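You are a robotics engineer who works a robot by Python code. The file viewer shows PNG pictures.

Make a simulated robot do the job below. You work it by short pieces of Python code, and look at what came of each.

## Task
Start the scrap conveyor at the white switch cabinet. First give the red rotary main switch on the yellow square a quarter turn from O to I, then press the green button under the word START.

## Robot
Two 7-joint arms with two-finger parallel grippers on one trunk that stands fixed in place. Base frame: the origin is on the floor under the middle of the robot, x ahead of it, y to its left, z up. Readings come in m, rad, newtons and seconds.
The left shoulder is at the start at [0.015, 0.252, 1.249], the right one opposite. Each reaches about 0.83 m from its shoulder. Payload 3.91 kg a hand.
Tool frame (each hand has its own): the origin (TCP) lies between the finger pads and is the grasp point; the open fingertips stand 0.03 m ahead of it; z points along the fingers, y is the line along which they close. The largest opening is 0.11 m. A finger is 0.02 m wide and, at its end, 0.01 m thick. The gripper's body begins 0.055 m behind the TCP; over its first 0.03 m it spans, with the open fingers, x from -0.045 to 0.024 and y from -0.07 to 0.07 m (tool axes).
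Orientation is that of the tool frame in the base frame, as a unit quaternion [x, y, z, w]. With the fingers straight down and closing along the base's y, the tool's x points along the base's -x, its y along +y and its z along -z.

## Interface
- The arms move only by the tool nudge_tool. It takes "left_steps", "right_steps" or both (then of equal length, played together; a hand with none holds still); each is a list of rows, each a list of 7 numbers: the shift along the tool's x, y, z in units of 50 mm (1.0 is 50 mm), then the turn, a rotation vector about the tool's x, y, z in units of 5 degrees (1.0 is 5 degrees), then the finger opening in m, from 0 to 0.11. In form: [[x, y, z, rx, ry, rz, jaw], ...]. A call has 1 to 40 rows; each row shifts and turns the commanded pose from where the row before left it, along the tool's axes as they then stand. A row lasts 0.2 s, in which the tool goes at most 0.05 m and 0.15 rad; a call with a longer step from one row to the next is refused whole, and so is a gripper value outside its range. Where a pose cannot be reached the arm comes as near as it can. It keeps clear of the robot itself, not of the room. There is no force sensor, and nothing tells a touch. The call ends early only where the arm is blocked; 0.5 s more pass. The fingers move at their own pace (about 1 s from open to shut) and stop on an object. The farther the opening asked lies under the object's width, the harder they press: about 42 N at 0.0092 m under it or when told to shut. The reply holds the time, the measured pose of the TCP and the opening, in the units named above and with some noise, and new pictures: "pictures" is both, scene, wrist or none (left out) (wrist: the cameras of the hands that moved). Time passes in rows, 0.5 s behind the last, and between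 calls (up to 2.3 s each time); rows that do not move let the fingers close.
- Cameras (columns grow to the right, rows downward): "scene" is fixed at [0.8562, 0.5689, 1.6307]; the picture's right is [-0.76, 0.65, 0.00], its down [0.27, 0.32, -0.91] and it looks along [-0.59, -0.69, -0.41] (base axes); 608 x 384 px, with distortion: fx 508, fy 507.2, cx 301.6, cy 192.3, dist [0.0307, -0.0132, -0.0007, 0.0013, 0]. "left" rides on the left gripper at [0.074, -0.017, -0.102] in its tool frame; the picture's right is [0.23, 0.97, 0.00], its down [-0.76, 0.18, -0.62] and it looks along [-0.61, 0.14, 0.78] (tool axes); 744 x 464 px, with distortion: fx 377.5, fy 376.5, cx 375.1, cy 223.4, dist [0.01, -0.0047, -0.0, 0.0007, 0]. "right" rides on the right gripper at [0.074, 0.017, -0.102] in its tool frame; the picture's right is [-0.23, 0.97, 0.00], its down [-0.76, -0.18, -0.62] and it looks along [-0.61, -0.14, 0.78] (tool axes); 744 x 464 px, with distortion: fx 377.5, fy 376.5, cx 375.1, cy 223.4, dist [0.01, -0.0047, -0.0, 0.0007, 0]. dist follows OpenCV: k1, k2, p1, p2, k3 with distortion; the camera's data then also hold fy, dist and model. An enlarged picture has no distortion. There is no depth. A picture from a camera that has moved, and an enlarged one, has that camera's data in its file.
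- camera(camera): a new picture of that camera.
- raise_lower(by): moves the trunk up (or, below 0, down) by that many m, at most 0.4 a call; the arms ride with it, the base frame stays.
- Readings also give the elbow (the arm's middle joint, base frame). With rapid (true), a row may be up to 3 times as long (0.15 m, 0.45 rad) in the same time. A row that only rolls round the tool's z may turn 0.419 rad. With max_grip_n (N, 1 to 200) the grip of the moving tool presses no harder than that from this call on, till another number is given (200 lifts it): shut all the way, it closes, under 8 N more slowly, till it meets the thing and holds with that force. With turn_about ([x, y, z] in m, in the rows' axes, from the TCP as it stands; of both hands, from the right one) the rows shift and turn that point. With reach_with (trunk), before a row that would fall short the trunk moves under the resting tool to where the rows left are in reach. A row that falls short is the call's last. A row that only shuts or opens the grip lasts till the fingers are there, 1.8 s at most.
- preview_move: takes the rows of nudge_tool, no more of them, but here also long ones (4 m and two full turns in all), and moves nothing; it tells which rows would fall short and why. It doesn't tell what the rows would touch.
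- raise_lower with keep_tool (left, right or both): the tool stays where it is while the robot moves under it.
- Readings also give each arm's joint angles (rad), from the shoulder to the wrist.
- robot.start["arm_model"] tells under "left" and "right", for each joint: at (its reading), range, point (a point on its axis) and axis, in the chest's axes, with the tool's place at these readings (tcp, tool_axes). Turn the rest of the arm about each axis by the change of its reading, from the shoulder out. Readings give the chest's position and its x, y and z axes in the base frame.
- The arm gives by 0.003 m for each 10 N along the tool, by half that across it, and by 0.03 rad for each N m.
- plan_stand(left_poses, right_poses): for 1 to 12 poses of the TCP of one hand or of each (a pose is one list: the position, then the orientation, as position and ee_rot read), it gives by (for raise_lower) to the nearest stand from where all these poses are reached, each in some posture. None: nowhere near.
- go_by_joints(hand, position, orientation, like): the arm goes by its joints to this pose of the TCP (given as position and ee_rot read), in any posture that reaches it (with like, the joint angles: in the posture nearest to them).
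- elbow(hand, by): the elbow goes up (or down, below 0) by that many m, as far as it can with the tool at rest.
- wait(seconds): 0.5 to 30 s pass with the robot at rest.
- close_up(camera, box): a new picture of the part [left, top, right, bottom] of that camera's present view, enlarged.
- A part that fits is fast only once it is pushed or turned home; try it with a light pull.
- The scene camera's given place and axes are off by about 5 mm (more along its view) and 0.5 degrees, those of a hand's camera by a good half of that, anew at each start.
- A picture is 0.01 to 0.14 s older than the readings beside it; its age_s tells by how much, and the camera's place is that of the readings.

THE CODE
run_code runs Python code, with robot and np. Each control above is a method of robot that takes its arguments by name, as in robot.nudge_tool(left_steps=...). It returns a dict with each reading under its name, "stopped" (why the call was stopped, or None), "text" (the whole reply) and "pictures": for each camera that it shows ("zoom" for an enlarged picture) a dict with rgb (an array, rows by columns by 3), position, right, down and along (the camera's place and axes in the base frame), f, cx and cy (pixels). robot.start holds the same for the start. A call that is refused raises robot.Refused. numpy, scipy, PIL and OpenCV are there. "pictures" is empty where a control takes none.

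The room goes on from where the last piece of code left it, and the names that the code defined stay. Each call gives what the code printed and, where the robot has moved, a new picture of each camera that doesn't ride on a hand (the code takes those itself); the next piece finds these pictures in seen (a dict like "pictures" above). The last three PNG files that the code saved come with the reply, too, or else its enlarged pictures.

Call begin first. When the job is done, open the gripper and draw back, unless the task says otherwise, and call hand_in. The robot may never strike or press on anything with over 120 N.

Request:
begin()

```text
The code runs in /workdir/runs/start0.
time_s: 0.0
left_position: [0.2982, 0.2105, 1.4706]
left_ee_rot: [0.0, 1.0, 0.0, 0.0]
left_width: 0.1099
left_joint angles: [2.908, 0.628, -1.857, 1.539, -0.637, 2.011, -2.152]
left_elbow: [0.1377, 0.4216, 1.5069]
right_position: [0.2937, -0.0561, 1.4575]
right_ee_rot: [0.001, 1.0, 0.0, 0.0]
right_width: 0.1098
right_joint angles: [2.709, 0.297, -1.569, 1.422, -0.663, 1.932, -1.836]
right_elbow: [0.2074, -0.3209, 1.5165]
trunk travel left (down, up): [-0.501, 0.013]
chest position: [-0.005, -0.0002, 1.2517]
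chest axes: [[0.9837, -0.0002, -0.1797], [0.0002, 1.0, 0.0], [0.1797, 0.0, 0.9837]]
at 0 s; pictures: scene
```

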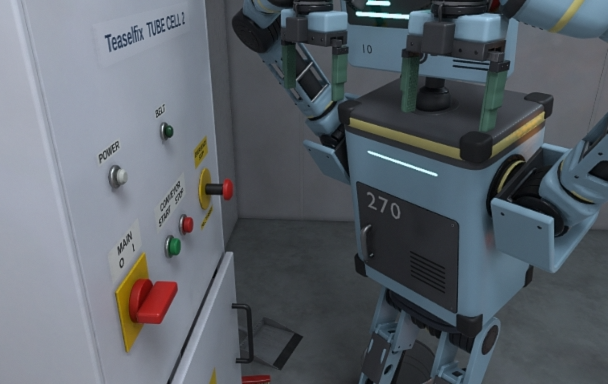

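```python
from PIL import Image
import json
print(robot.start.keys())
print(robot.start["arm_model"])
def save(p,name):
    Image.fromarray(np.asarray(p['rgb']).astype(np.uint8)).save(name)
r=robot.camera(camera="left"); print(r['text']); print({k:v for k,v in r['pictures']['left'].items() if k!='rgb'}); save(r['pictures']['left'],'l.png')
r=robot.camera(camera="right"); save(r['pictures']['right'],'r.png')
r=robot.close_up(camera="scene",box=[80,120,260,370]); save(r['pictures']['zoom'],'z.png'); print({k:v for k,v in r['pictures']['zoom'].items() if k!='rgb'})
```

```text
dict_keys(['stopped', 'text', 'time_s', 'left_position', 'left_ee_rot', 'left_width', 'left_joint angles', 'left_elbow', 'right_position', 'right_ee_rot', 'right_width', 'right_joint angles', 'right_elbow', 'trunk travel left (down, up)', 'chest position', 'chest axes', 'pictures', 'arm_model'])
{'left': {'at': [2.90824, 0.62867, -1.85773, 1.53921, -0.63687, 2.00992, -2.15129], 'range': [[-1.15192, 2.96706], [-0.40143, 2.56563], [-2.56563, 2.56563], [0.03491, 2.51327], [-2.86234, 2.86234], [-2.00713, 2.00713], [-3.00197, 3.00197]], 'point': [[0.02, 0.182, 0.0], [0.02, 0.252, 0.0], [0.0387, 0.3107, 0.0786], [0.0944, 0.4244, 0.2764], [0.1401, 0.3684, 0.3495], [0.226, 0.2103, 0.4556], [0.2359, 0.2103, 0.4014]], 'axis': [[0.0, -1.0, 0.0], [-0.9729, 0.0, 0.2312], [-0.187, -0.588, -0.7869], [0.8947, 0.2289, -0.3837], [-0.4114, 0.7568, -0.5079], [0.8228, 0.5481, 0.1501], [-0.1799, 0.0006, 0.9837]], 'slides': [False, False, False, False, False, False, False], 'tcp': [0.2602, 0.2102, 0.2687], 'tool_axes': [[-0.9837, 0.0004, -0.1799], [0.0005, 1.0, -0.0005], [0.1799, -0.0006, -0.9837]]}, 'right': {'at': [2.70893, 0.29758, -1.56818, 1.42192, -0.66253, 1.93156, -1.83609], 'range': [[-1.15192, 2.96706], [-0.40143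, 2.56563], [-2.56563, 2.56563], [0.03491, 2.51327], [-2.86234, 2.86234], [-2.00713, 2.00713], [-3.00197, 3.00197]], 'point': [[0.02, -0.182, 0.0], [0.02, -0.252, 0.0], [0.06, -0.2813, 0.0867], [0.157, -0.3209, 0.2969], [0.186, -0.2452, 0.3601], [0.2233, -0.0567, 0.4422], [0.2332, -0.0567, 0.3881]], 'axis': [[0.0, -1.0, 0.0], [0.9078, 0.0, -0.4193], [0.4009, -0.2932, 0.8679], [-0.9081, -0.0025, 0.4186], [0.1787, 0.902, 0.393], [-0.9489, 0.2636, -0.1735], [0.1802, 0.0015, -0.9836]], 'slides': [False, False, False, False, False, False, False], 'tcp': [0.2576, -0.0565, 0.2553], 'tool_axes': [[-0.9836, 0.0015, -0.1802], [0.0012, 1.0, 0.0017], [0.1802, 0.0015, -0.9836]]}}
taken
{'position': array([0.2262, 0.1927, 1.5719]), 'right': array([-2.274e-01,  9.738e-01, -8.000e-04]), 'down': array([0.7616, 0.1784, 0.623 ]), 'along': array([ 0.6068,  0.1411, -0.7822]), 'f': 377.5, 'cx': 375.1, 'cy': 223.4, 'fy': 376.5, 'dist': array([ 0.01  , -0.0047, -0.    ,  0.0007,  0.    ]), 'model': 'radial', 'age_s': 0.102}
{'position': array([0.8562, 0.5689, 1.6307]), 'right': array([-0.7621,  0.6475,  0.    ]), 'down': array([ 0.2677,  0.3151, -0.9105]), 'along': array([-0.5895, -0.6939, -0.4135]), 'f': 780.9, 'cx': 467.9, 'cy': 111.1, 'age_s': 0.088}
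at 0 s; pictures: l.png, r.png, z.png
```

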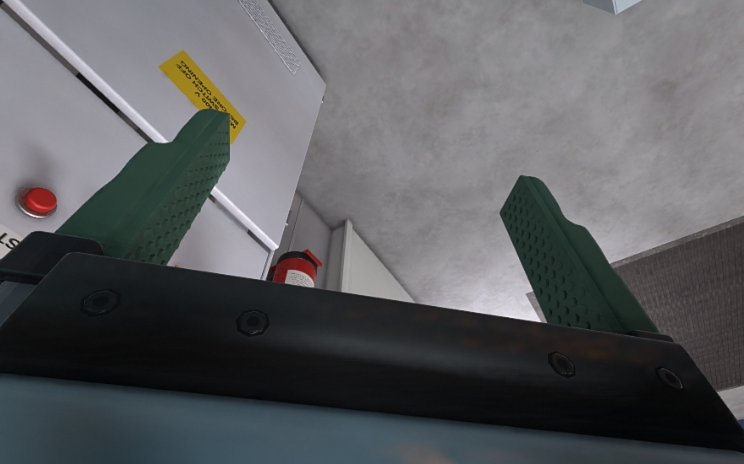

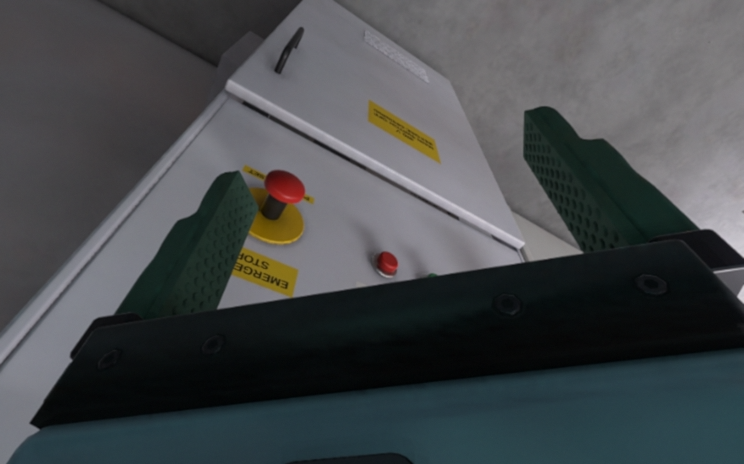

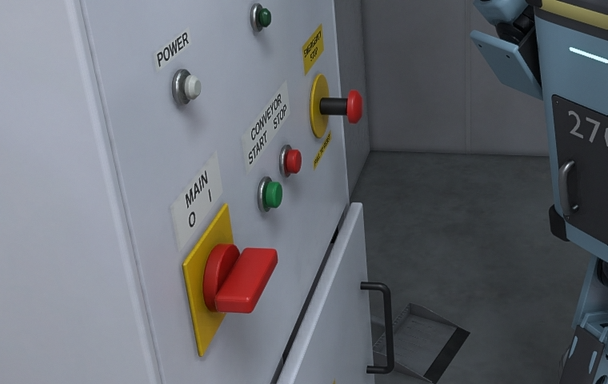

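```python
import cv2
from scipy.spatial.transform import Rotation as R
np.set_printoptions(precision=4,suppress=True)
def ray(p,u,v):
    K=np.array([[p['f'],0,p['cx']],[0,p.get('fy',p['f']),p['cy']],[0,0,1.]])
    d=p.get('dist',None)
    d=np.zeros(5) if d is None else np.array(d,float)
    x,y=cv2.undistortPoints(np.array([[[u,v]]],float),K,d)[0,0]
    w=np.array(p['right'])*x+np.array(p['down'])*y+np.array(p['along'])
    return np.array(p['position']),w/np.linalg.norm(w)
def tri(rays):
    A=np.zeros((3,3));b=np.zeros(3)
    for o,d in rays:
        M=np.eye(3)-np.outer(d,d);A+=M;b+=M@o
    X=np.linalg.solve(A,b)
    return X,[float(np.linalg.norm(np.cross(X-o,d))) for o,d in rays]
def proj(p,X):
    q=np.array(X)-p['position']
    c=np.array([q@p['right'],q@p['down'],q@p['along']])
    K=np.array([[p['f'],0,p['cx']],[0,p.get('fy',p['f']),p['cy']],[0,0,1.]])
    d=p.get('dist',None)
    d=np.zeros(5) if d is None else np.array(d,float)
    return cv2.projectPoints(c[None],np.zeros(3),np.zeros(3),K,d)[0][0,0]
L0=robot.camera(camera="left")['pictures']['left'];R0=robot.camera(camera="right")['pictures']['right'];S0=robot.camera(camera="scene")['pictures']['scene']
print(tri([ray(S0,188,224),ray(L0,40,199),ray(R0,388,262)]))
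print(tri([ray(S0,228,189),ray(R0,285,186)]))
print(tri([ray(S0,232,252),ray(R0,227,84)]))
r=robot.close_up(camera="scene",box=[95,215,205,360]); save(r['pictures']['zoom'],'z.png');Z0=r['pictures']['zoom']
```

```text
(array([ 0.5267, -0.0963,  1.2463]), [0.002774659128700903, 0.0009114349154801514, 0.003393320160476931])
(array([ 0.4015, -0.1733,  1.2449]), [0.0030240537555719788, 0.0030240537555719037])
(array([ 0.3429, -0.2722,  1.0419]), [0.0015664107886600902, 0.0015664107886601913])
at 0 s; pictures: z.png
```

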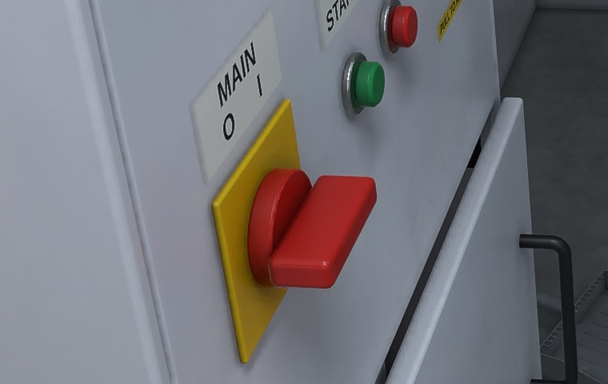

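```python
def onplane(r,P,n):
    o,d=r;return o+d*((np.array(P)-o)@n)/(d@n)
zz=np.array([0,0,1.])
a=onplane(ray(R0,227,84),[0,0,1.042],zz);b=onplane(ray(R0,524,245),[0,0,1.042],zz);print(a,b,np.degrees(np.arctan2(*(b-a)[[1,0]])))
a=onplane(ray(S0,232,252),[0,0,1.042],zz);b=onplane(ray(S0,173,383),[0,0,1.042],zz);print(a,b,np.degrees(np.arctan2(*(b-a)[[1,0]])))
print(tri([ray(R0,524,245),ray(L0,277,247)]))
a=onplane(ray(L0,277,247),[0,0,1.042],zz);b=onplane(ray(L0,20,0),[0,0,1.042],zz);print(a,b,np.degrees(np.arctan2(*(a-b)[[1,0]])))
```

```text
[ 0.3418 -0.2708  1.042 ] [0.7354 0.1224 1.042 ] 44.968255484545104
[ 0.3433 -0.2741  1.042 ] [ 0.6244 -0.008   1.042 ] 43.42696805243262
(array([0.7318, 0.1213, 1.0456]), [4.745650633679058e-05, 4.745650633688885e-05])
[0.7352 0.1208 1.042 ] [ 0.3967 -0.2118  1.042 ] 44.504276334536875
at 0 s; pictures: none, as the robot has not moved
```

```python
th=np.radians(44.5)
t=np.array([np.cos(th),np.sin(th),0]);n=np.array([-np.sin(th),np.cos(th),0])
def pc(X):return np.array([X@t,X@n,X[2]])
def bc(a,b,c):return a*t+b*n+c*zz
stop=np.array([0.5267,-0.0963,1.2463]);print(pc(stop))
for nm,(u,v),d in [('green',(374,84),-0.438),('stop',(405,26),-0.438),('y1',(214,204),-0.452),('y2',(289,99),-0.452),('y3',(244,363),-0.452),('h1',(374,178),-0.40),('h2',(333,272),-0.40)]:
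    X=onplane(ray(Z0,u,v),n*d,n);print(nm,X,pc(X))
```

```text
[ 0.3082 -0.4379  1.2463]
green [ 0.5737 -0.0504  1.2444] [ 0.3739 -0.438   1.2444]
stop [ 0.5301 -0.0931  1.2487] [ 0.3128 -0.438   1.2487]
y1 [0.7034 0.0575 1.2818] [ 0.542  -0.452   1.2818]
y2 [ 0.6401 -0.0047  1.2817] [ 0.4533 -0.452   1.2817]
y3 [0.7026 0.0568 1.1918] [ 0.541  -0.452   1.1918]
h1 [0.6278 0.0561 1.2611] [ 0.4871 -0.4     1.2611]
h2 [0.6708 0.0984 1.253 ] [ 0.5474 -0.4     1.253 ]
at 0 s; pictures: none, as the robot has not moved
```

```python
from scipy.optimize import least_squares
AM=robot.start['arm_model']
st=robot.start
def fk(hand,q,rd=None):
    rd=rd or st
    m=AM[hand];Rm=np.eye(3);p=np.zeros(3);pts=[]
    for i in range(7):
        a=np.array(m['axis'][i]);a=a/np.linalg.norm(a);c=np.array(m['point'][i])
        pts.append(Rm@c+p)
        Ri=R.from_rotvec(a*(q[i]-m['at'][i])).as_matrix()
        p=p+Rm@(c-Ri@c);Rm=Rm@Ri
    C=np.array(rd['chest axes']).T;c0=np.array(rd['chest position'])
    return C@(Rm@np.array(m['tcp'])+p)+c0, C@Rm@np.array(m['tool_axes']).T, [C@x+c0 for x in pts]
print(fk('left',st['left_joint angles'])[:2])
def ori(roll,z=None):
    # roll 0: tool x up ; positive = clockwise seen facing the panel
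    z=-n if z is None else z/np.linalg.norm(z)
    x=zz-(zz@z)*z;x/=np.linalg.norm(x);y=np.cross(z,x)
    return R.from_matrix(np.c_[x,y,z])*R.from_rotvec([0,0,np.radians(roll)])
def ik(hand,P,Q,q0,w=0.02):
    rg=np.array(AM[hand]['range'])
    def f(q):
        p,M,_=fk(hand,q)
        return np.r_[(p-P)*10,(R.from_matrix(M)*Q.inv()).as_rotvec(),w*(q-q0)*0.1]
    s=least_squares(f,np.clip(q0,rg[:,0]+1e-3,rg[:,1]-1e-3),bounds=(rg[:,0],rg[:,1]))
    return s.x,np.linalg.norm(s.fun[:6])
rng=np.random.default_rng(0)
rg=np.array(AM['left']['range'])
for roll in [-90,0,90,180]:
    print(roll)
    for k in range(6):
        q0=np.array(st['left_joint angles']) if k==0 else rng.uniform(rg[:,0],rg[:,1])*0.6
        q,e=ik('left',bc(0.497,-0.415,1.237),ori(roll),q0)
        if e<1e-2:print(q.round(2),fk('left',q)[2][3].round(2))
```

```text
(array([0.2991, 0.2098, 1.4693]), array([[-1.    ,  0.002 , -0.0001],
       [ 0.0019,  1.    ,  0.0005],
       [ 0.0001,  0.0006, -1.    ]]))
-90
[ 1.65  0.6  -1.46  1.54  0.29 -0.15 -0.38] [0.3  0.42 1.22]
[ 1.02 -0.4   0.27  1.54 -2.5   1.21  0.74] [0.26 0.13 1.06]
[ 1.02 -0.4   0.27  1.54  0.64 -1.21 -2.4 ] [0.26 0.13 1.06]
[ 1.05  0.16 -0.37  1.54 -2.18  0.76  1.24] [0.29 0.29 1.06]
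[ 1.   -0.   -0.19  1.54 -2.25  0.91  1.09] [0.28 0.25 1.04]
0
[ 1.73  0.61 -1.57  1.54 -0.11 -0.14 -1.48] [0.31 0.42 1.24]
[ 1.01  0.04 -0.23  1.54 -2.23  0.87 -0.44] [0.28 0.26 1.05]
[ 1.04  0.14 -0.35  1.54 -2.19  0.78 -0.35] [0.28 0.29 1.05]
[ 1.22  0.42 -0.77  1.54 -2.11  0.48 -0.02] [0.3  0.37 1.11]
[ 1.71  0.61 -1.55  1.54 -0.02 -0.14 -1.58] [0.31 0.42 1.24]
[ 1.02 -0.4   0.27  1.54  0.64 -1.21  2.31] [0.26 0.13 1.06]
90
[ 1.88  0.59 -1.8   1.54 -0.73 -0.2  -2.29] [0.31 0.41 1.28]
[ 1.08  0.22 -0.45  1.54  0.99 -0.7   1.3 ] [0.29 0.31 1.06]
[ 1.25  0.44 -0.81  1.54  1.03 -0.45  1.59] [0.3  0.37 1.12]
[ 1.04  0.14 -0.35  1.54  0.95 -0.78  1.22] [0.28 0.29 1.05]
[ 0.99 -0.18  0.    1.54  0.79 -1.04  0.94] [0.27 0.19 1.04]
[ 1.23  0.42 -0.78  1.54 -2.11  0.47 -1.58] [0.3  0.37 1.11]
180
[ 1.47  0.56 -1.18  1.54 -2.28  0.25 -2.7 ] [0.3  0.41 1.18]
[ 0.99 -0.07 -0.11  1.54  0.85 -0.96 -0.54] [0.28 0.23 1.04]
[ 1.64  0.6  -1.43  1.54  0.38 -0.15  1.09] [0.3  0.42 1.22]
[ 1.19  0.38 -0.7   1.54  1.03 -0.53 -0.08] [0.29 0.36 1.1 ]
at 0 s; pictures: none, as the robot has not moved
```

```python
from scipy.spatial.transform import Slerp
last=dict(st)
def pose(hand='left'):
    return np.array(last[hand+'_position']),R.from_quat(last[hand+'_ee_rot'])
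def mkrows(P0,Q0,P1,Q1,jaw,step=0.03,astep=0.1):
    ang=(Q0.inv()*Q1).magnitude()
    N=int(max(1,np.ceil(np.linalg.norm(P1-P0)/step),np.ceil(ang/astep)))
    rv=(Q0.inv()*Q1).as_rotvec()/N
    rows=[];Q=Q0
    for i in range(N):
        d=Q.inv().apply((P1-P0)/N)
        rows.append([*(d/0.05),*(np.degrees(rv)/5),jaw]);Q=Q*R.from_rotvec(rv)
    return [[float(x) for x in r] for r in rows]
def show(r):
    global last
    last=r
    P,Q=pose()
    print('stopped',r['stopped'],'| pc',pc(P),'w',r['left_width'],'| rot vs roll0 (deg)',np.degrees((ori(0).inv()*Q).as_rotvec()),'| q',r['left_joint angles'],'elb',r['left_elbow'])
def go(P1,Q1,jaw,step=0.03,astep=0.1,pics='wrist',**kw):
    P0,Q0=pose()
    r=robot.nudge_tool(left_steps=mkrows(P0,Q0,P1,Q1,jaw,step,astep),pictures=pics,**kw)
    show(r);return r
P0,Q0=pose()
rows=mkrows(P0,Q0,bc(0.48,-0.21,1.30),ori(0),0.11)
print(len(rows))
print(robot.preview_move(left_steps=rows)['text'])
```

```text
26
every row is in reach
at 0 s; pictures: scene
```

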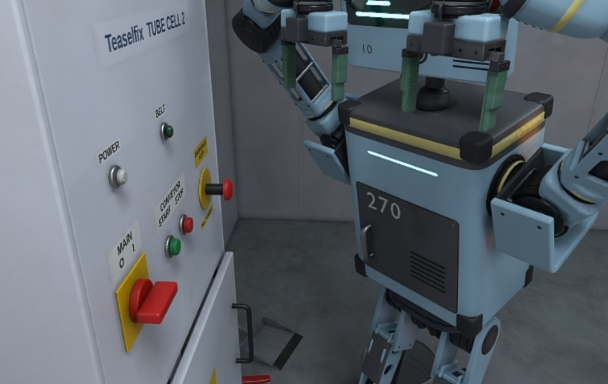

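```python
r=go(bc(0.48,-0.21,1.30),ori(0),0.11)
L1=r['pictures']['left'];save(L1,'l.png');print(r['text'])
```

```text
stopped None | pc [ 0.4774 -0.2116  1.3004] w 0.1099 | rot vs roll0 (deg) [0.2727 0.1494 0.0626] | q [2.304, 1.182, -2.044, 2.173, -0.3, -0.164, -1.075] elb [0.1485, 0.5478, 1.3148]
time_s: 6.5
left_position: [0.4888, 0.1837, 1.3004]
left_ee_rot: [0.652, -0.272, 0.654, 0.272]
left_width: 0.1099
left_joint angles: [2.304, 1.182, -2.044, 2.173, -0.3, -0.164, -1.075]
left_elbow: [0.1485, 0.5478, 1.3148]
right_position: [0.2933, -0.0562, 1.4576]
right_ee_rot: [0.001, 1.0, 0.0, 0.001]
right_width: 0.1098
right_joint angles: [2.707, 0.298, -1.569, 1.422, -0.663, 1.932, -1.836]
right_elbow: [0.2074, -0.3209, 1.5165]
left joints allow a turn about the tool's z of: [2.793, -6.283]
trunk travel left (down, up): [-0.501, 0.013]
chest position: [-0.0055, -0.0003, 1.252]
chest axes: [[0.984, 0.0, -0.1784], [0.0, 1.0, 0.0], [0.1784, 0.0, 0.984]]
at 6 s; pictures: scene, l.png
```

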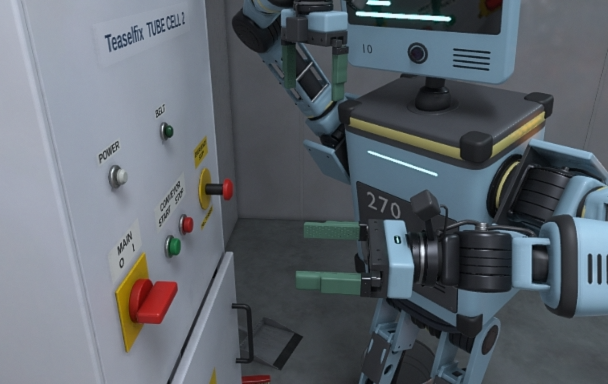

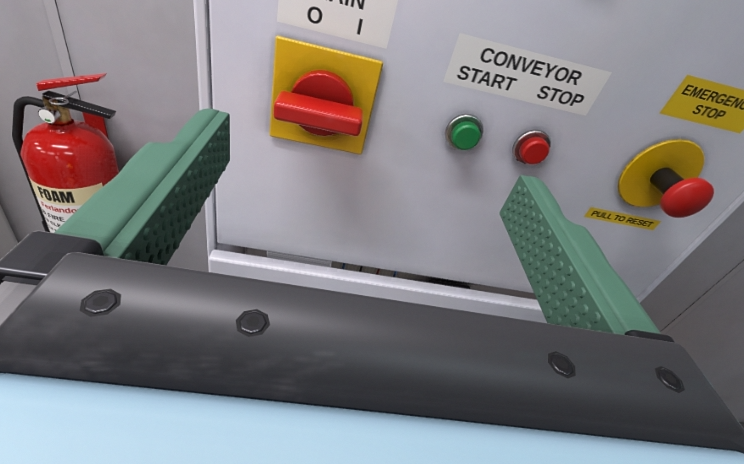

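```python
r=robot.close_up(camera="left",box=[230,20,430,170]);ZA=r['pictures']['zoom'];save(ZA,'za.png')
r=robot.close_up(camera="left",box=[420,70,580,180]);ZB=r['pictures']['zoom'];save(ZB,'zb.png')
# rectified view on the panel plane
def rect(p,d,a0,a1,z0,z1,s=2000):
    A,Z=np.meshgrid(np.arange(a0,a1,-1/s),np.arange(z0,z1,-1/s))
    X=A[...,None]*t+d*n+Z[...,None]*zz
    q=X-p['position'];c=np.stack([q@p['right'],q@p['down'],q@p['along']],-1)
    x=c[...,0]/c[...,2];y=c[...,1]/c[...,2]
    k=p.get('dist',None);k=np.zeros(5) if k is None else k
    r2=x*x+y*y;g=1+k[0]*r2+k[1]*r2*r2
    xd=x*g+2*k[2]*x*y+k[3]*(r2+2*x*x);yd=y*g+k[2]*(r2+2*y*y)+2*k[3]*x*y
    return cv2.remap(np.asarray(p['rgb']).astype(np.uint8),(p['f']*xd+p['cx']).astype(np.float32),(p.get('fy',p['f'])*yd+p['cy']).astype(np.float32),cv2.INTER_CUBIC)
Image.fromarray(rect(L1,-0.453,0.6,0.15,1.38,1.1)).save('rect.png')
```

```text
at 6 s; pictures: za.png, zb.png, rect.png
```

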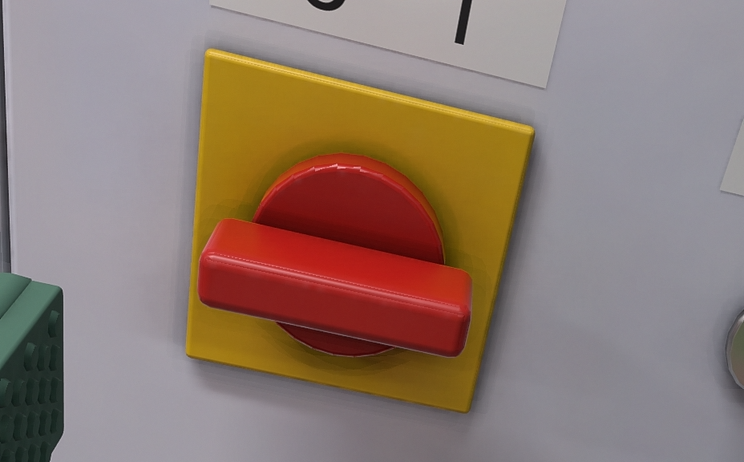

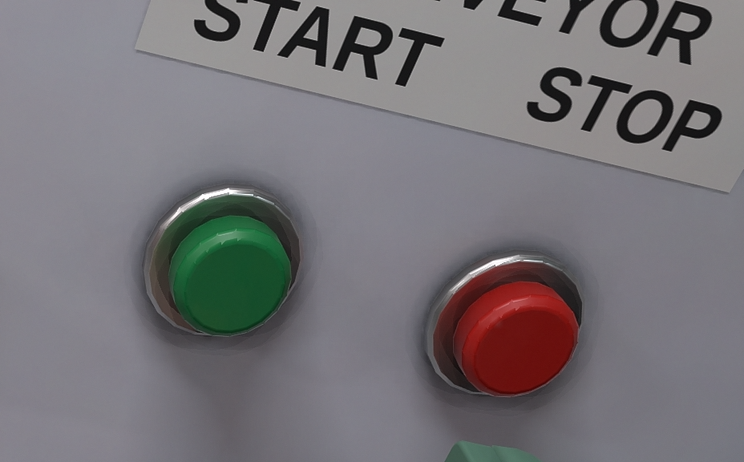

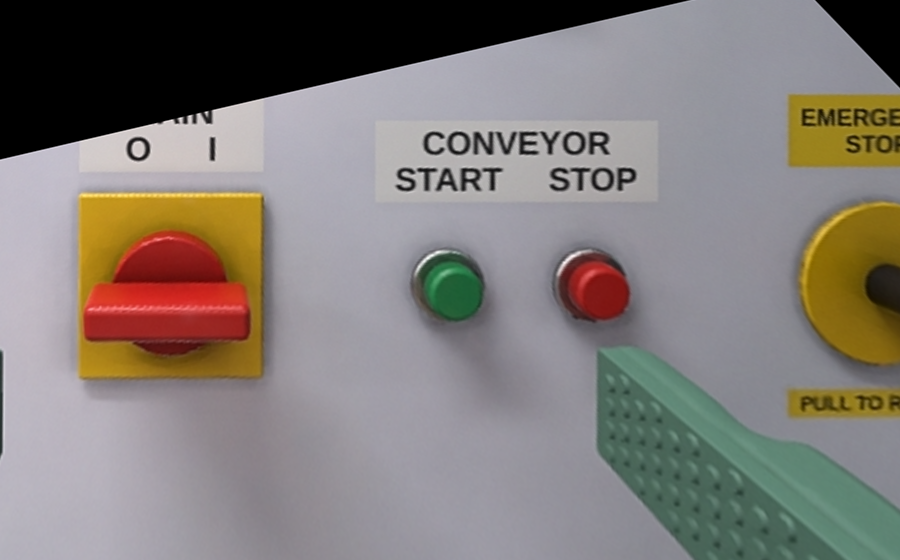

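```python
for nm,a,b in [('y1',(214,204),(206,51)),('y2',(290,99),(534,128)),('y3',(244,363),(186,357))]:
    X,e=tri([ray(Z0,*a),ray(ZA,*b)]);print(nm,pc(X),e)
X,e=tri([ray(Z0,375,84),ray(ZB,232,287)]);print('green',pc(X),e)
X,e=tri([ray(Z0,409,26),ray(ZB,521,350)]);print('stop',pc(X),e)
X,e=tri([ray(Z0,376,180),ray(ZA,470,312)]);print('h top right front',pc(X),e)
X,e=tri([ray(Z0,333,266),ray(ZA,202,256)]);print('h top left front',pc(X),e)
P0,Q0=pose()
rows=mkrows(P0,Q0,bc(0.49,-0.29,1.237),ori(-90),0.11)
print(robot.preview_move(left_steps=rows)['text'])
```

```text
y1 [ 0.5565 -0.4438  1.2882] [0.0037809025804619563, 0.0037809025804616957]
y2 [ 0.4681 -0.4447  1.2879] [0.0027222387804047158, 0.0027222387804047643]
y3 [ 0.5559 -0.4427  1.2005] [0.004626269730744433, 0.004626269730744282]
green [ 0.3759 -0.4366  1.2418] [0.003374391174328779, 0.0033743911743285455]
stop [ 0.3044 -0.4386  1.2409] [0.0029648030242288704, 0.0029648030242286757]
h top right front [ 0.4768 -0.4028  1.2497] [0.002615785493582719, 0.0026157854935826745]
h top left front [ 0.5459 -0.3995  1.2511] [0.0034813710027881434, 0.003481371002788216]
every row is in reach
at 6 s; pictures: scene
```

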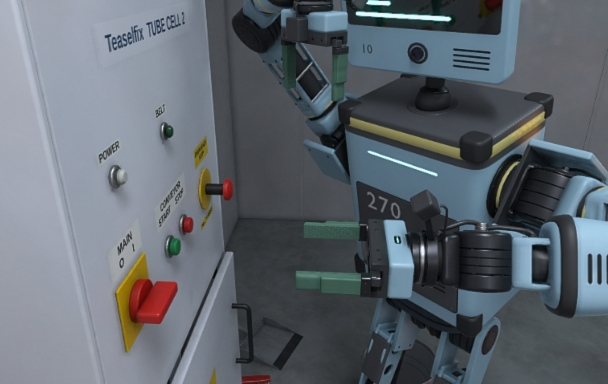

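```python
r=go(bc(0.513,-0.29,1.24),ori(0),0.11);L2=r['pictures']['left'];save(L2,'l2.png');rd2=r
r=go(bc(0.513,-0.29,1.24),ori(-90),0.11);L3=r['pictures']['left'];save(L3,'l3.png');rd3=r
print(r['text'])
```

```text
stopped None | pc [ 0.5177 -0.29    1.2371] w 0.1099 | rot vs roll0 (deg) [-0.014   0.0313 -0.0747] | q [1.808, 0.981, -1.677, 1.881, -0.555, -0.124, -1.0] elb [0.2245, 0.5128, 1.2579]
stopped None | pc [ 0.5104 -0.2911  1.2425] w 0.1099 | rot vs roll0 (deg) [ -0.031   -0.1488 -89.9693] | q [1.674, 0.979, -1.492, 1.895, 0.204, -0.12, -0.241] elb [0.2258, 0.513, 1.2395]
time_s: 11.9
left_position: [0.5681, 0.1501, 1.2425]
left_ee_rot: [0.655, 0.267, 0.267, 0.654]
left_width: 0.1099
left_joint angles: [1.674, 0.979, -1.492, 1.895, 0.204, -0.12, -0.241]
left_elbow: [0.2258, 0.513, 1.2395]
right_position: [0.2936, -0.0561, 1.4575]
right_ee_rot: [0.001, 1.0, 0.0, 0.0]
right_width: 0.1098
right_joint angles: [2.707, 0.298, -1.567, 1.422, -0.663, 1.932, -1.836]
right_elbow: [0.2074, -0.3209, 1.5165]
left joints allow a turn about the tool's z of: [4.538, -5.236]
trunk travel left (down, up): [-0.501, 0.013]
chest position: [-0.0053, -0.0002, 1.252]
chest axes: [[0.9839, 0.0, -0.1786], [0.0, 1.0, 0.0], [0.1786, 0.0, 0.9839]]
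at 12 s; pictures: scene, l2.png, l3.png
```

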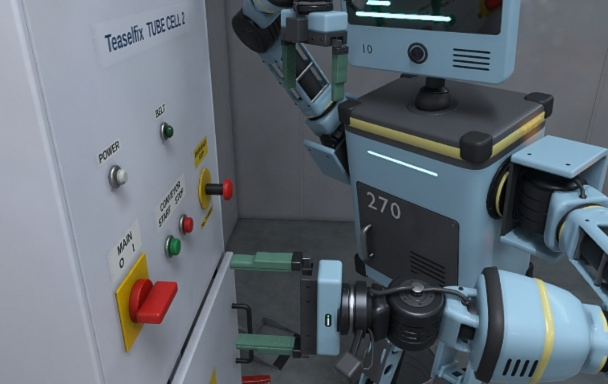

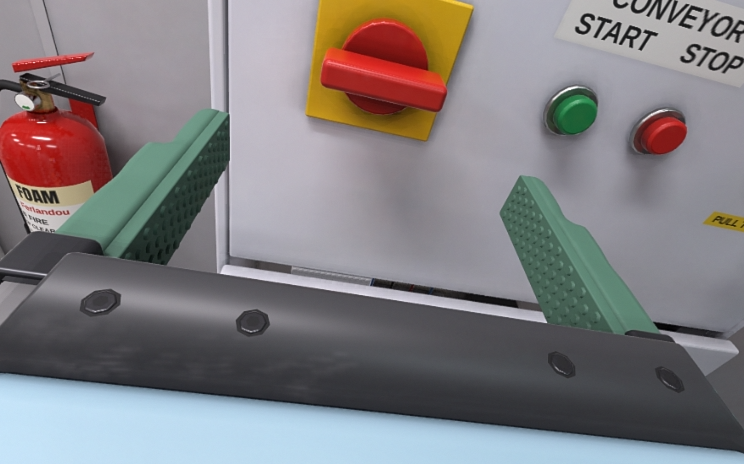

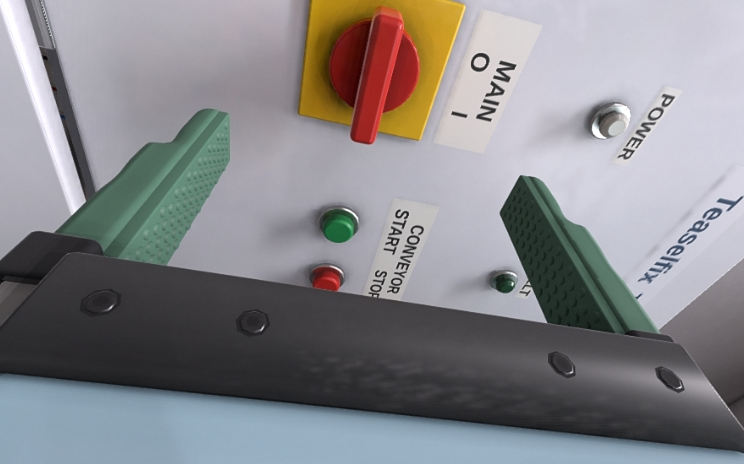

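```python
def crop(p,box,s,name):
    im=Image.fromarray(np.asarray(p['rgb']).astype(np.uint8)).crop(box)
    im=im.resize((im.width*s,im.height*s),Image.BICUBIC);im.save(name)
def ycorners(p,seed):
    im=np.asarray(p['rgb']).astype(float)
    y=(im[...,1]-im[...,2])
    m=(y>45)|((im[...,0]-im[...,2])>60)
    from scipy import ndimage as ni
    lab,k=ni.label(m);m=ni.binary_fill_holes(lab==lab[seed[1],seed[0]])
    return m
crop(L2,(290,0,490,160),5,'c2.png');crop(L3,(280,0,480,160),5,'c3.png')
def centroid_green(p,uv,rad=30):
    im=np.asarray(p['rgb']).astype(float)
    m=(im[...,1]>im[...,0]*1.6)&(im[...,1]>50)
    V,U=np.mgrid[:im.shape[0],:im.shape[1]]
    m&=np.hypot(U-uv[0],V-uv[1])<rad
    return U[m].mean(),V[m].mean()
g=[centroid_green(L1,(465,135),22),centroid_green(L2,(575,115)),centroid_green(L3,(339,226))];print(g)
X,e=tri([ray(p,*u) for p,u in zip([L1,L2,L3],g)]);print('green vol centre',pc(X),e)
for nm,rs in [('BR',[ray(ZA,468,412),ray(L2,427,140),ray(L3,298,114)]),('TR',[ray(ZA,534,128),ray(L2,473,5),ray(L3,420,140)]),('TL',[ray(ZA,206,51),ray(L3,465,4)]),('BL',[ray(ZA,186,357),ray(L2,306,115)])]:
    X,e=tri(rs);print(nm,pc(X),e)
```

```text
[(np.float64(465.29160530191456), np.float64(133.99263622974962)), (np.float64(574.0924488355681), np.float64(112.48553281580804)), (np.float64(338.8132450331126), np.float64(226.87682119205297))]
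green vol centre [ 0.3771 -0.4409  1.2407] [0.001068730054147412, 0.001356816520564539, 0.0008327711442227009]
BR [ 0.4682 -0.4464  1.1953] [0.0009621855130788404, 0.0012469651492253964, 0.0005167275678140847]
TR [ 0.4686 -0.4462  1.2853] [0.0006654988113129492, 0.001008796599490087, 0.0004827339558915589]
TL [ 0.5588 -0.4456  1.2843] [6.032583365896481e-05, 6.032583365879654e-05]
BL [ 0.5558 -0.4299  1.2023] [0.00023365467080981928, 0.00023365467080982815]
at 12 s; pictures: c2.png, c3.png
```

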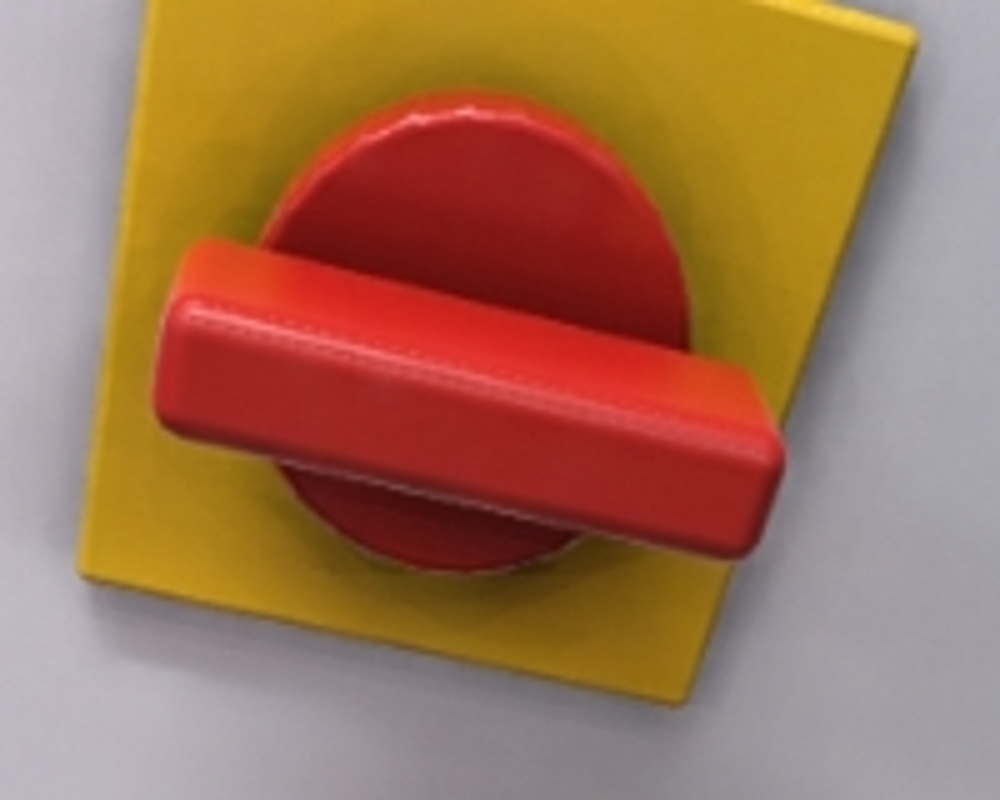

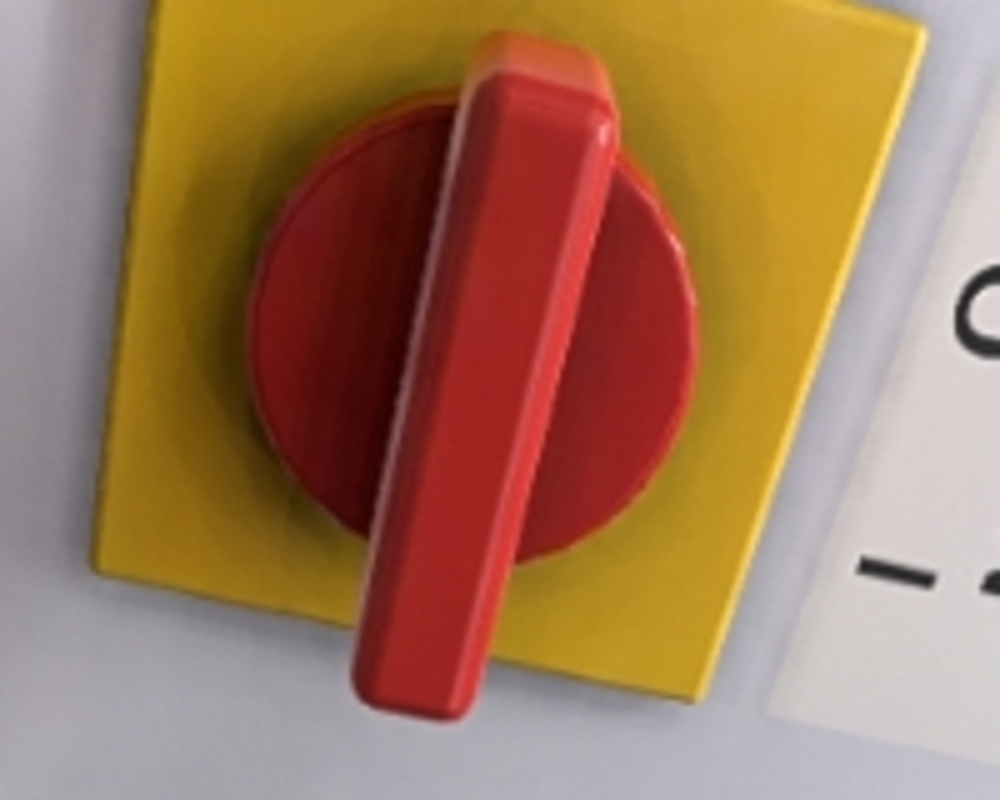

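```python
def c2(u,v):return (290+u/5-0.4,v/5-0.4)
def c3(u,v):return (280+u/5-0.4,v/5-0.4)
def adj(p,x):
    q=dict(p);M=np.c_[p['right'],p['down'],p['along']]
    q['position']=p['position']+M@x[:3];M2=M@R.from_rotvec(x[3:6]).as_matrix()
    q['right'],q['down'],q['along']=M2.T;return q
obs=[(ZA,(1,1),(205,49),0.27),(ZA,(-1,1),(536,127),0.27),(ZA,(1,-1),(185,358),0.27),(ZA,(-1,-1),(469,414),0.27),
(L2,(1,-1),c2(78,578),1),(L2,(-1,-1),c2(686,709),1),(L2,(-1,1),c2(918,36),1),
(L3,(-1,-1),c3(90,572),1),(L3,(-1,1),c3(703,705),1),(L3,(1,1),c3(928,24),1)]
def f(x):
    res=[]
    a,d,z,h=x[6:10]
    for p,(i,j),uv,w in obs:
        res+=list((proj(adj(p,x),bc(a+i*h,d,z+j*h))-uv)*w/0.7)
    for p,u in zip([L1,L2,L3],g):
        res+=list((proj(adj(p,x),bc(*x[10:13]))-u)/1.2)
    res+=list(x[:3]/0.003)+list(x[3:6]/0.005)
    return np.array(res)
s=least_squares(f,np.r_[np.zeros(6),0.5135,-0.446,1.24,0.045,0.377,-0.44,1.24],x_scale=0.001)
print(s.x,s.fun.round(1));xm=s.x[:6]
print('sd',np.sqrt(np.diag(np.linalg.inv(s.jac.T@s.jac))))
A1,A2,A3,AZ,AZB=[adj(p,xm) for p in (L1,L2,L3,ZA,ZB)]
X,e=tri([ray(A2,*c2(468,430)),ray(A3,*c3(478,422)),ray(AZ,334,305)]);print('handle front',pc(X),e)
X,e=tri([ray(A2,*c2(745,562)),ray(A3,*c3(355,708)),ray(AZ,459,357)]);print('handle BR front',pc(X),e)
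X,e=tri([ray(A2,*c2(783,440)),ray(A3,*c3(468,720)),ray(AZ,471,312)]);print('handle TR front',pc(X),e)
X,e=tri([ray(A2,*c2(200,240)),ray(A3,*c3(605,55)),ray(AZ,220,219)]);print('handle TL back',pc(X),e)
X,e=tri([ray(A2,*c2(175,305)),ray(A3,*c3(612,110)),ray(AZ,203,257)]);print('handle TL front',pc(X),e)
X,e=tri([ray(A2,*c2(470,350)),ray(A3,*c3(473,342))]);print('hub front',pc(X),e)
X,e=tri([ray(A2,576,116),ray(A3,338.5,231),ray(AZB,232,287)]);print('green front',pc(X),e)
```

```text
[-0.0011  0.0011  0.0008 -0.0031  0.0022  0.0031  0.5129 -0.44    1.2395
  0.0443  0.3786 -0.4358  1.2401] [ 0.4  0.3 -0.2  1.1  0.8 -0.7  0.1  0.  -0.4 -0.3 -0.8 -0.1  0.3 -0.4
 -0.5  0.5 -0.4 -0.1  0.6 -0.2  0.6  0.1 -0.5  0.1  0.4  0.1 -0.4  0.4
  0.3 -0.6  0.4  0.6]
sd [0.0011 0.002  0.0024 0.0036 0.0035 0.0028 0.0002 0.004  0.0003 0.0004
 0.0018 0.0043 0.0008]
handle front [ 0.5132 -0.401   1.2398] [0.0002937003333118959, 0.0005560411326499912, 0.00044162884875134076]
handle BR front [ 0.478  -0.3987  1.2332] [0.00017661627943248696, 0.00031251679886001437, 0.00018980895019721835]
handle TR front [ 0.4781 -0.4002  1.2467] [0.00046163320638050056, 0.0004392326006595716, 0.0008936388815478351]
handle TL back [ 0.5474 -0.4246  1.2464] [0.0009684757036824179, 0.0005537473556405731, 0.0004939845614218115]
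handle TL front [ 0.547  -0.399   1.2459] [0.00045211890906749093, 0.00025016837148011104, 0.0003737532496625402]
hub front [ 0.5122 -0.4331  1.2395] [0.00044288369156203695, 0.00044288369156209387]
green front [ 0.3795 -0.4292  1.2396] [0.000611457738299507, 0.00023795226763336424, 0.0008250035425767792]
at 12 s; pictures: none, as the robot has not moved
```

```python
r=go(bc(0.513,-0.355,1.2397),ori(-90),0.05,step=0.015)
r=robot.wait(seconds=0.5);show(r)
r=robot.camera(camera='left');L4=r['pictures']['left'];save(L4,'l4.png')
r=robot.close_up(camera="scene",box=[100,230,300,370]); save(r['pictures']['zoom'],'z.png')
```

```text
stopped None | pc [ 0.5141 -0.354   1.2387] w 0.0507 | rot vs roll0 (deg) [ -0.2318  -0.2318 -89.9998] | q [1.679, 0.791, -1.499, 1.7, 0.199, -0.112, -0.248] elb [0.2686, 0.467, 1.2337]
stopped None | pc [ 0.5139 -0.3536  1.2386] w 0.0507 | rot vs roll0 (deg) [ -0.1488  -0.197  -90.0749] | q [1.677, 0.791, -1.499, 1.702, 0.199, -0.113, -0.248] elb [0.2686, 0.467, 1.2337]
at 14 s; pictures: scene, l4.png, z.png
```

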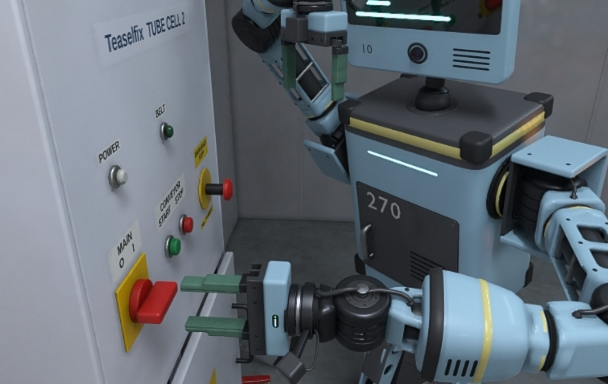

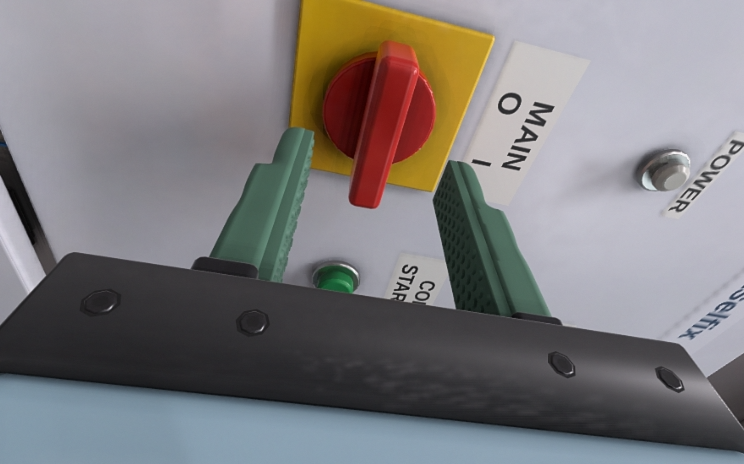

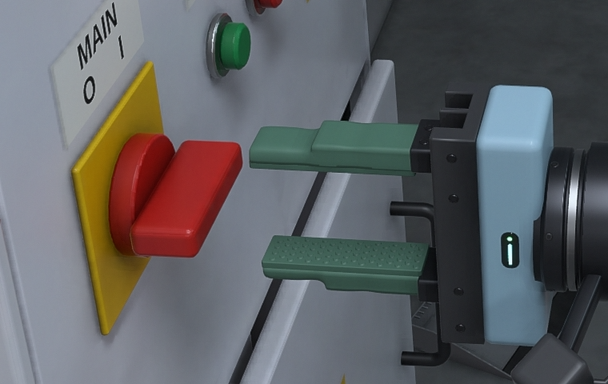

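```python
r=go(bc(0.513,-0.393,1.2397),ori(-90),0.05,step=0.008)
L5=r['pictures']['left'];save(L5,'l5.png')
r=robot.close_up(camera="scene",box=[100,230,300,370]); save(r['pictures']['zoom'],'z.png')
```

```text
stopped None | pc [ 0.5127 -0.3911  1.2407] w 0.0507 | rot vs roll0 (deg) [  0.2876   0.052  -89.9385] | q [1.691, 0.675, -1.506, 1.58, 0.201, -0.115, -0.248] elb [0.2936, 0.4363, 1.2354]
at 15 s; pictures: scene, l5.png, z.png
```

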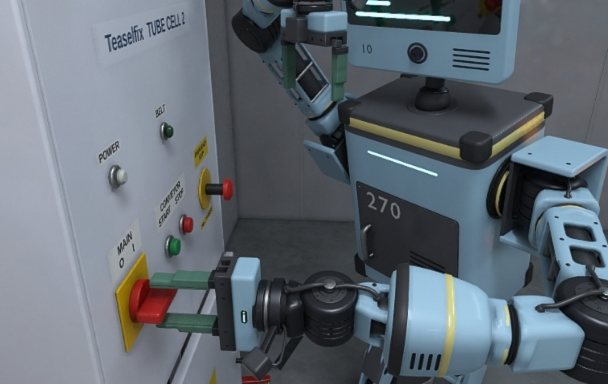

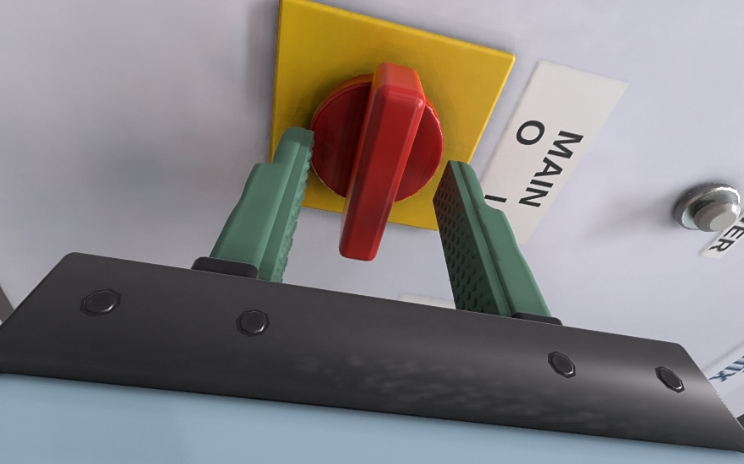

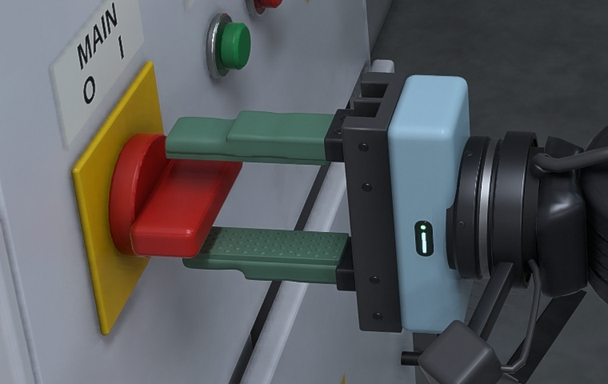

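```python
r=robot.nudge_tool(left_steps=[[0,-0.01,0.04,0,0,0,0.05],[0,0,0,0,0,0,0.03],[0,0,0,0,0,0,0.022],[0,0,0,0,0,0,0.0]],pictures='wrist');show(r)
save(r['pictures']['left'],'l6.png')
r=robot.close_up(camera="scene",box=[100,230,300,370]); save(r['pictures']['zoom'],'z.png')
```

```text
stopped None | pc [ 0.5125 -0.393   1.2409] w 0.0163 | rot vs roll0 (deg) [  0.2876   0.052  -89.9385] | q [1.689, 0.67, -1.506, 1.571, 0.199, -0.112, -0.25] elb [0.2914, 0.4341, 1.2336]
at 17 s; pictures: scene, l6.png, z.png
```

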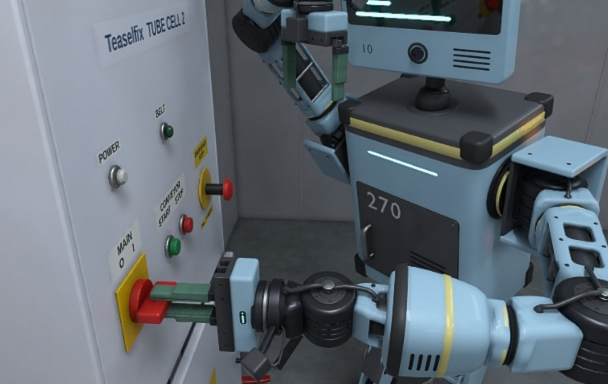

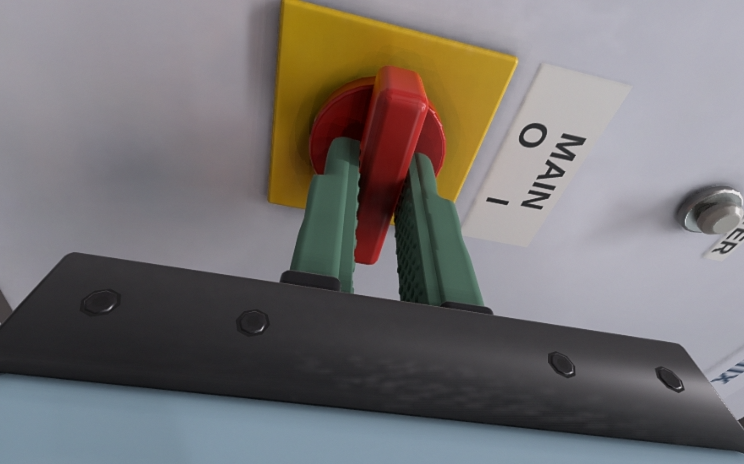

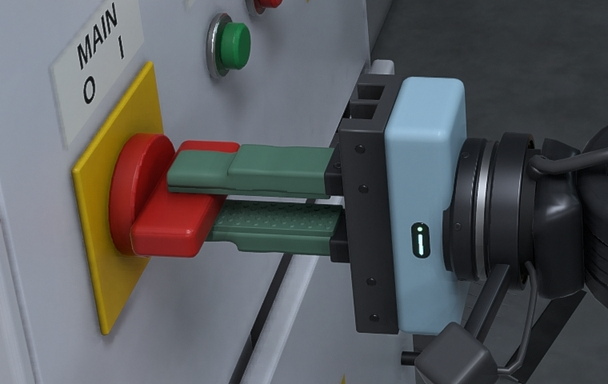

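```python
r=robot.nudge_tool(left_steps=[[0,0,0,0,0,0.5,0.0]]*8,pictures='wrist');show(r)
save(r['pictures']['left'],'l6.png')
r=robot.close_up(camera="scene",box=[100,230,300,370]); save(r['pictures']['zoom'],'z.png')
```

```text
stopped None | pc [ 0.5126 -0.3931  1.2406] w 0.0163 | rot vs roll0 (deg) [  0.0805   0.1067 -70.3853] | q [1.712, 0.67, -1.541, 1.571, 0.033, -0.11, -0.407] elb [0.2936, 0.4354, 1.2408]
at 19 s; pictures: scene, l6.png, z.png
```

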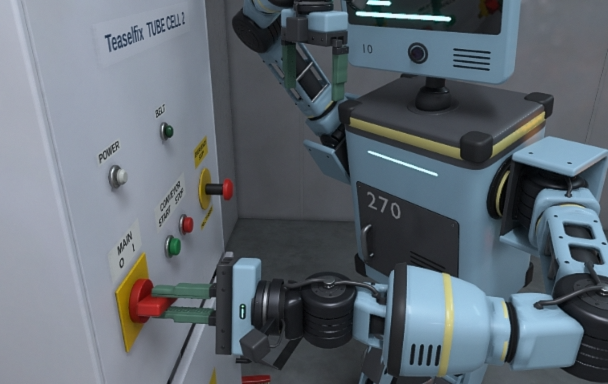

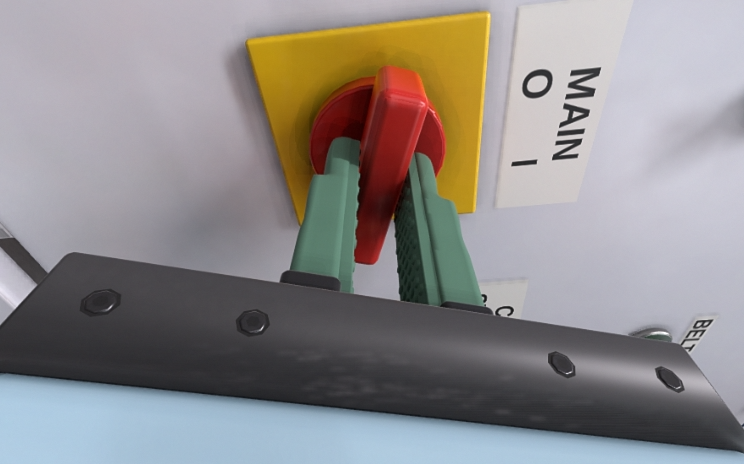

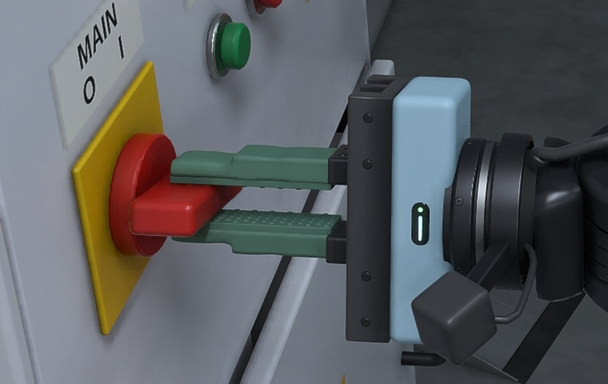

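```python
r=robot.nudge_tool(left_steps=[[0,0,0,0,0,0.5,0.0]]*14);show(r)
r=robot.nudge_tool(left_steps=[[0,0,0,0,0,0.5,0.0]]*14,pictures='wrist');show(r)
save(r['pictures']['left'],'l6.png')
r=robot.close_up(camera="scene",box=[70,110,370,370]); save(r['pictures']['zoom'],'z.png')
```

```text
stopped None | pc [ 0.5134 -0.3943  1.238 ] w 0.0163 | rot vs roll0 (deg) [  0.2773  -0.2112 -35.2657] | q [1.765, 0.67, -1.614, 1.571, -0.257, -0.115, -0.686] elb [0.2952, 0.4349, 1.2517]
stopped None | pc [ 0.5139 -0.3943  1.2379] w 0.0162 | rot vs roll0 (deg) [ 0.3475 -0.2675 -0.2   ] | q [1.815, 0.667, -1.691, 1.569, -0.545, -0.134, -0.967] elb [0.2945, 0.4353, 1.2594]
at 25 s; pictures: scene, l6.png, z.png
```

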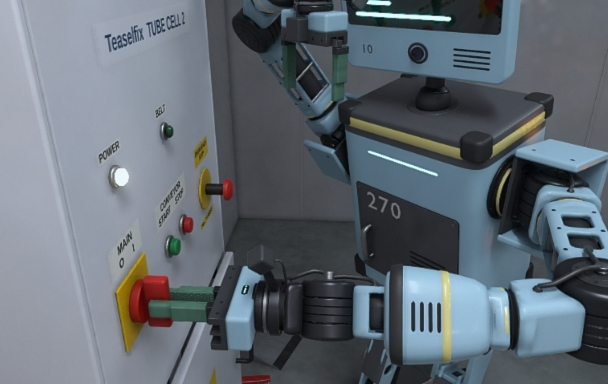

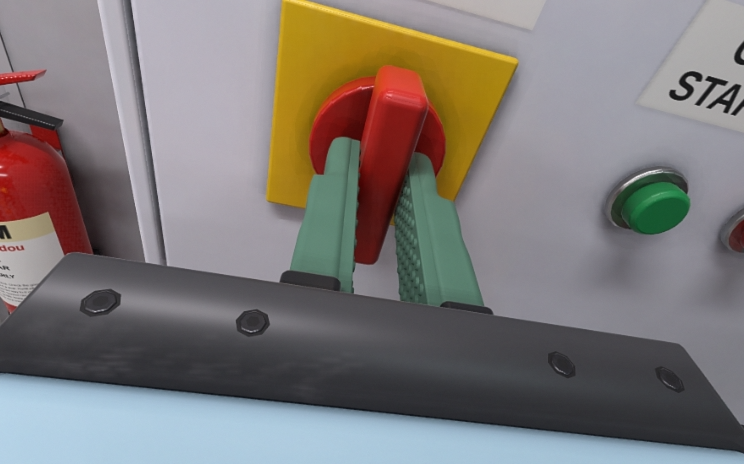

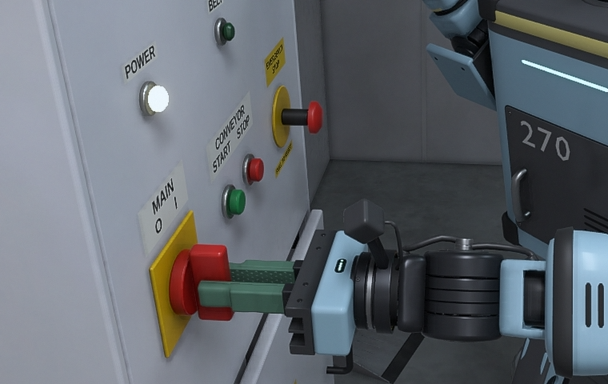

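```python
r=robot.nudge_tool(left_steps=[[0,0,0,0,0,0,0.05]]);show(r)
r=robot.nudge_tool(left_steps=[[0,0,-0.25,0,0,0,0.05]]*5,pictures='wrist');show(r);save(r['pictures']['left'],'l6.png');L6=r['pictures']['left']
r=robot.nudge_tool(left_steps=[[0,0,0,0,0,0,0.0]]);show(r)
r=go(bc(0.379,-0.345,1.2397),ori(0),0.0,step=0.015)
L7=r['pictures']['left'];save(L7,'l7.png')
r=robot.close_up(camera="scene",box=[100,180,300,340]); save(r['pictures']['zoom'],'z.png')
```

```text
stopped None | pc [ 0.5126 -0.3942  1.2396] w 0.0499 | rot vs roll0 (deg) [0.1668 0.0434 0.1061] | q [1.799, 0.665, -1.672, 1.566, -0.559, -0.127, -0.97] elb [0.2949, 0.4337, 1.2597]
stopped None | pc [ 0.5137 -0.3322  1.2393] w 0.0499 | rot vs roll0 (deg) [0.1668 0.0434 0.1061] | q [1.824, 0.852, -1.702, 1.775, -0.553, -0.152, -0.981] elb [0.257, 0.4817, 1.2617]
stopped None | pc [ 0.5135 -0.3326  1.2392] w 0.0 | rot vs roll0 (deg) [0.1668 0.0434 0.1061] | q [1.824, 0.852, -1.7, 1.775, -0.553, -0.15, -0.981] elb [0.2577, 0.4836, 1.2662]
stopped None | pc [ 0.3767 -0.3442  1.242 ] w 0.0 | rot vs roll0 (deg) [0.092  0.0747 0.0313] | q [2.04, 0.672, -1.937, 2.082, -0.283, -0.614, -1.098] elb [0.2828, 0.4389, 1.3205]
at 30 s; pictures: scene, l6.png, l7.png, z.png
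```

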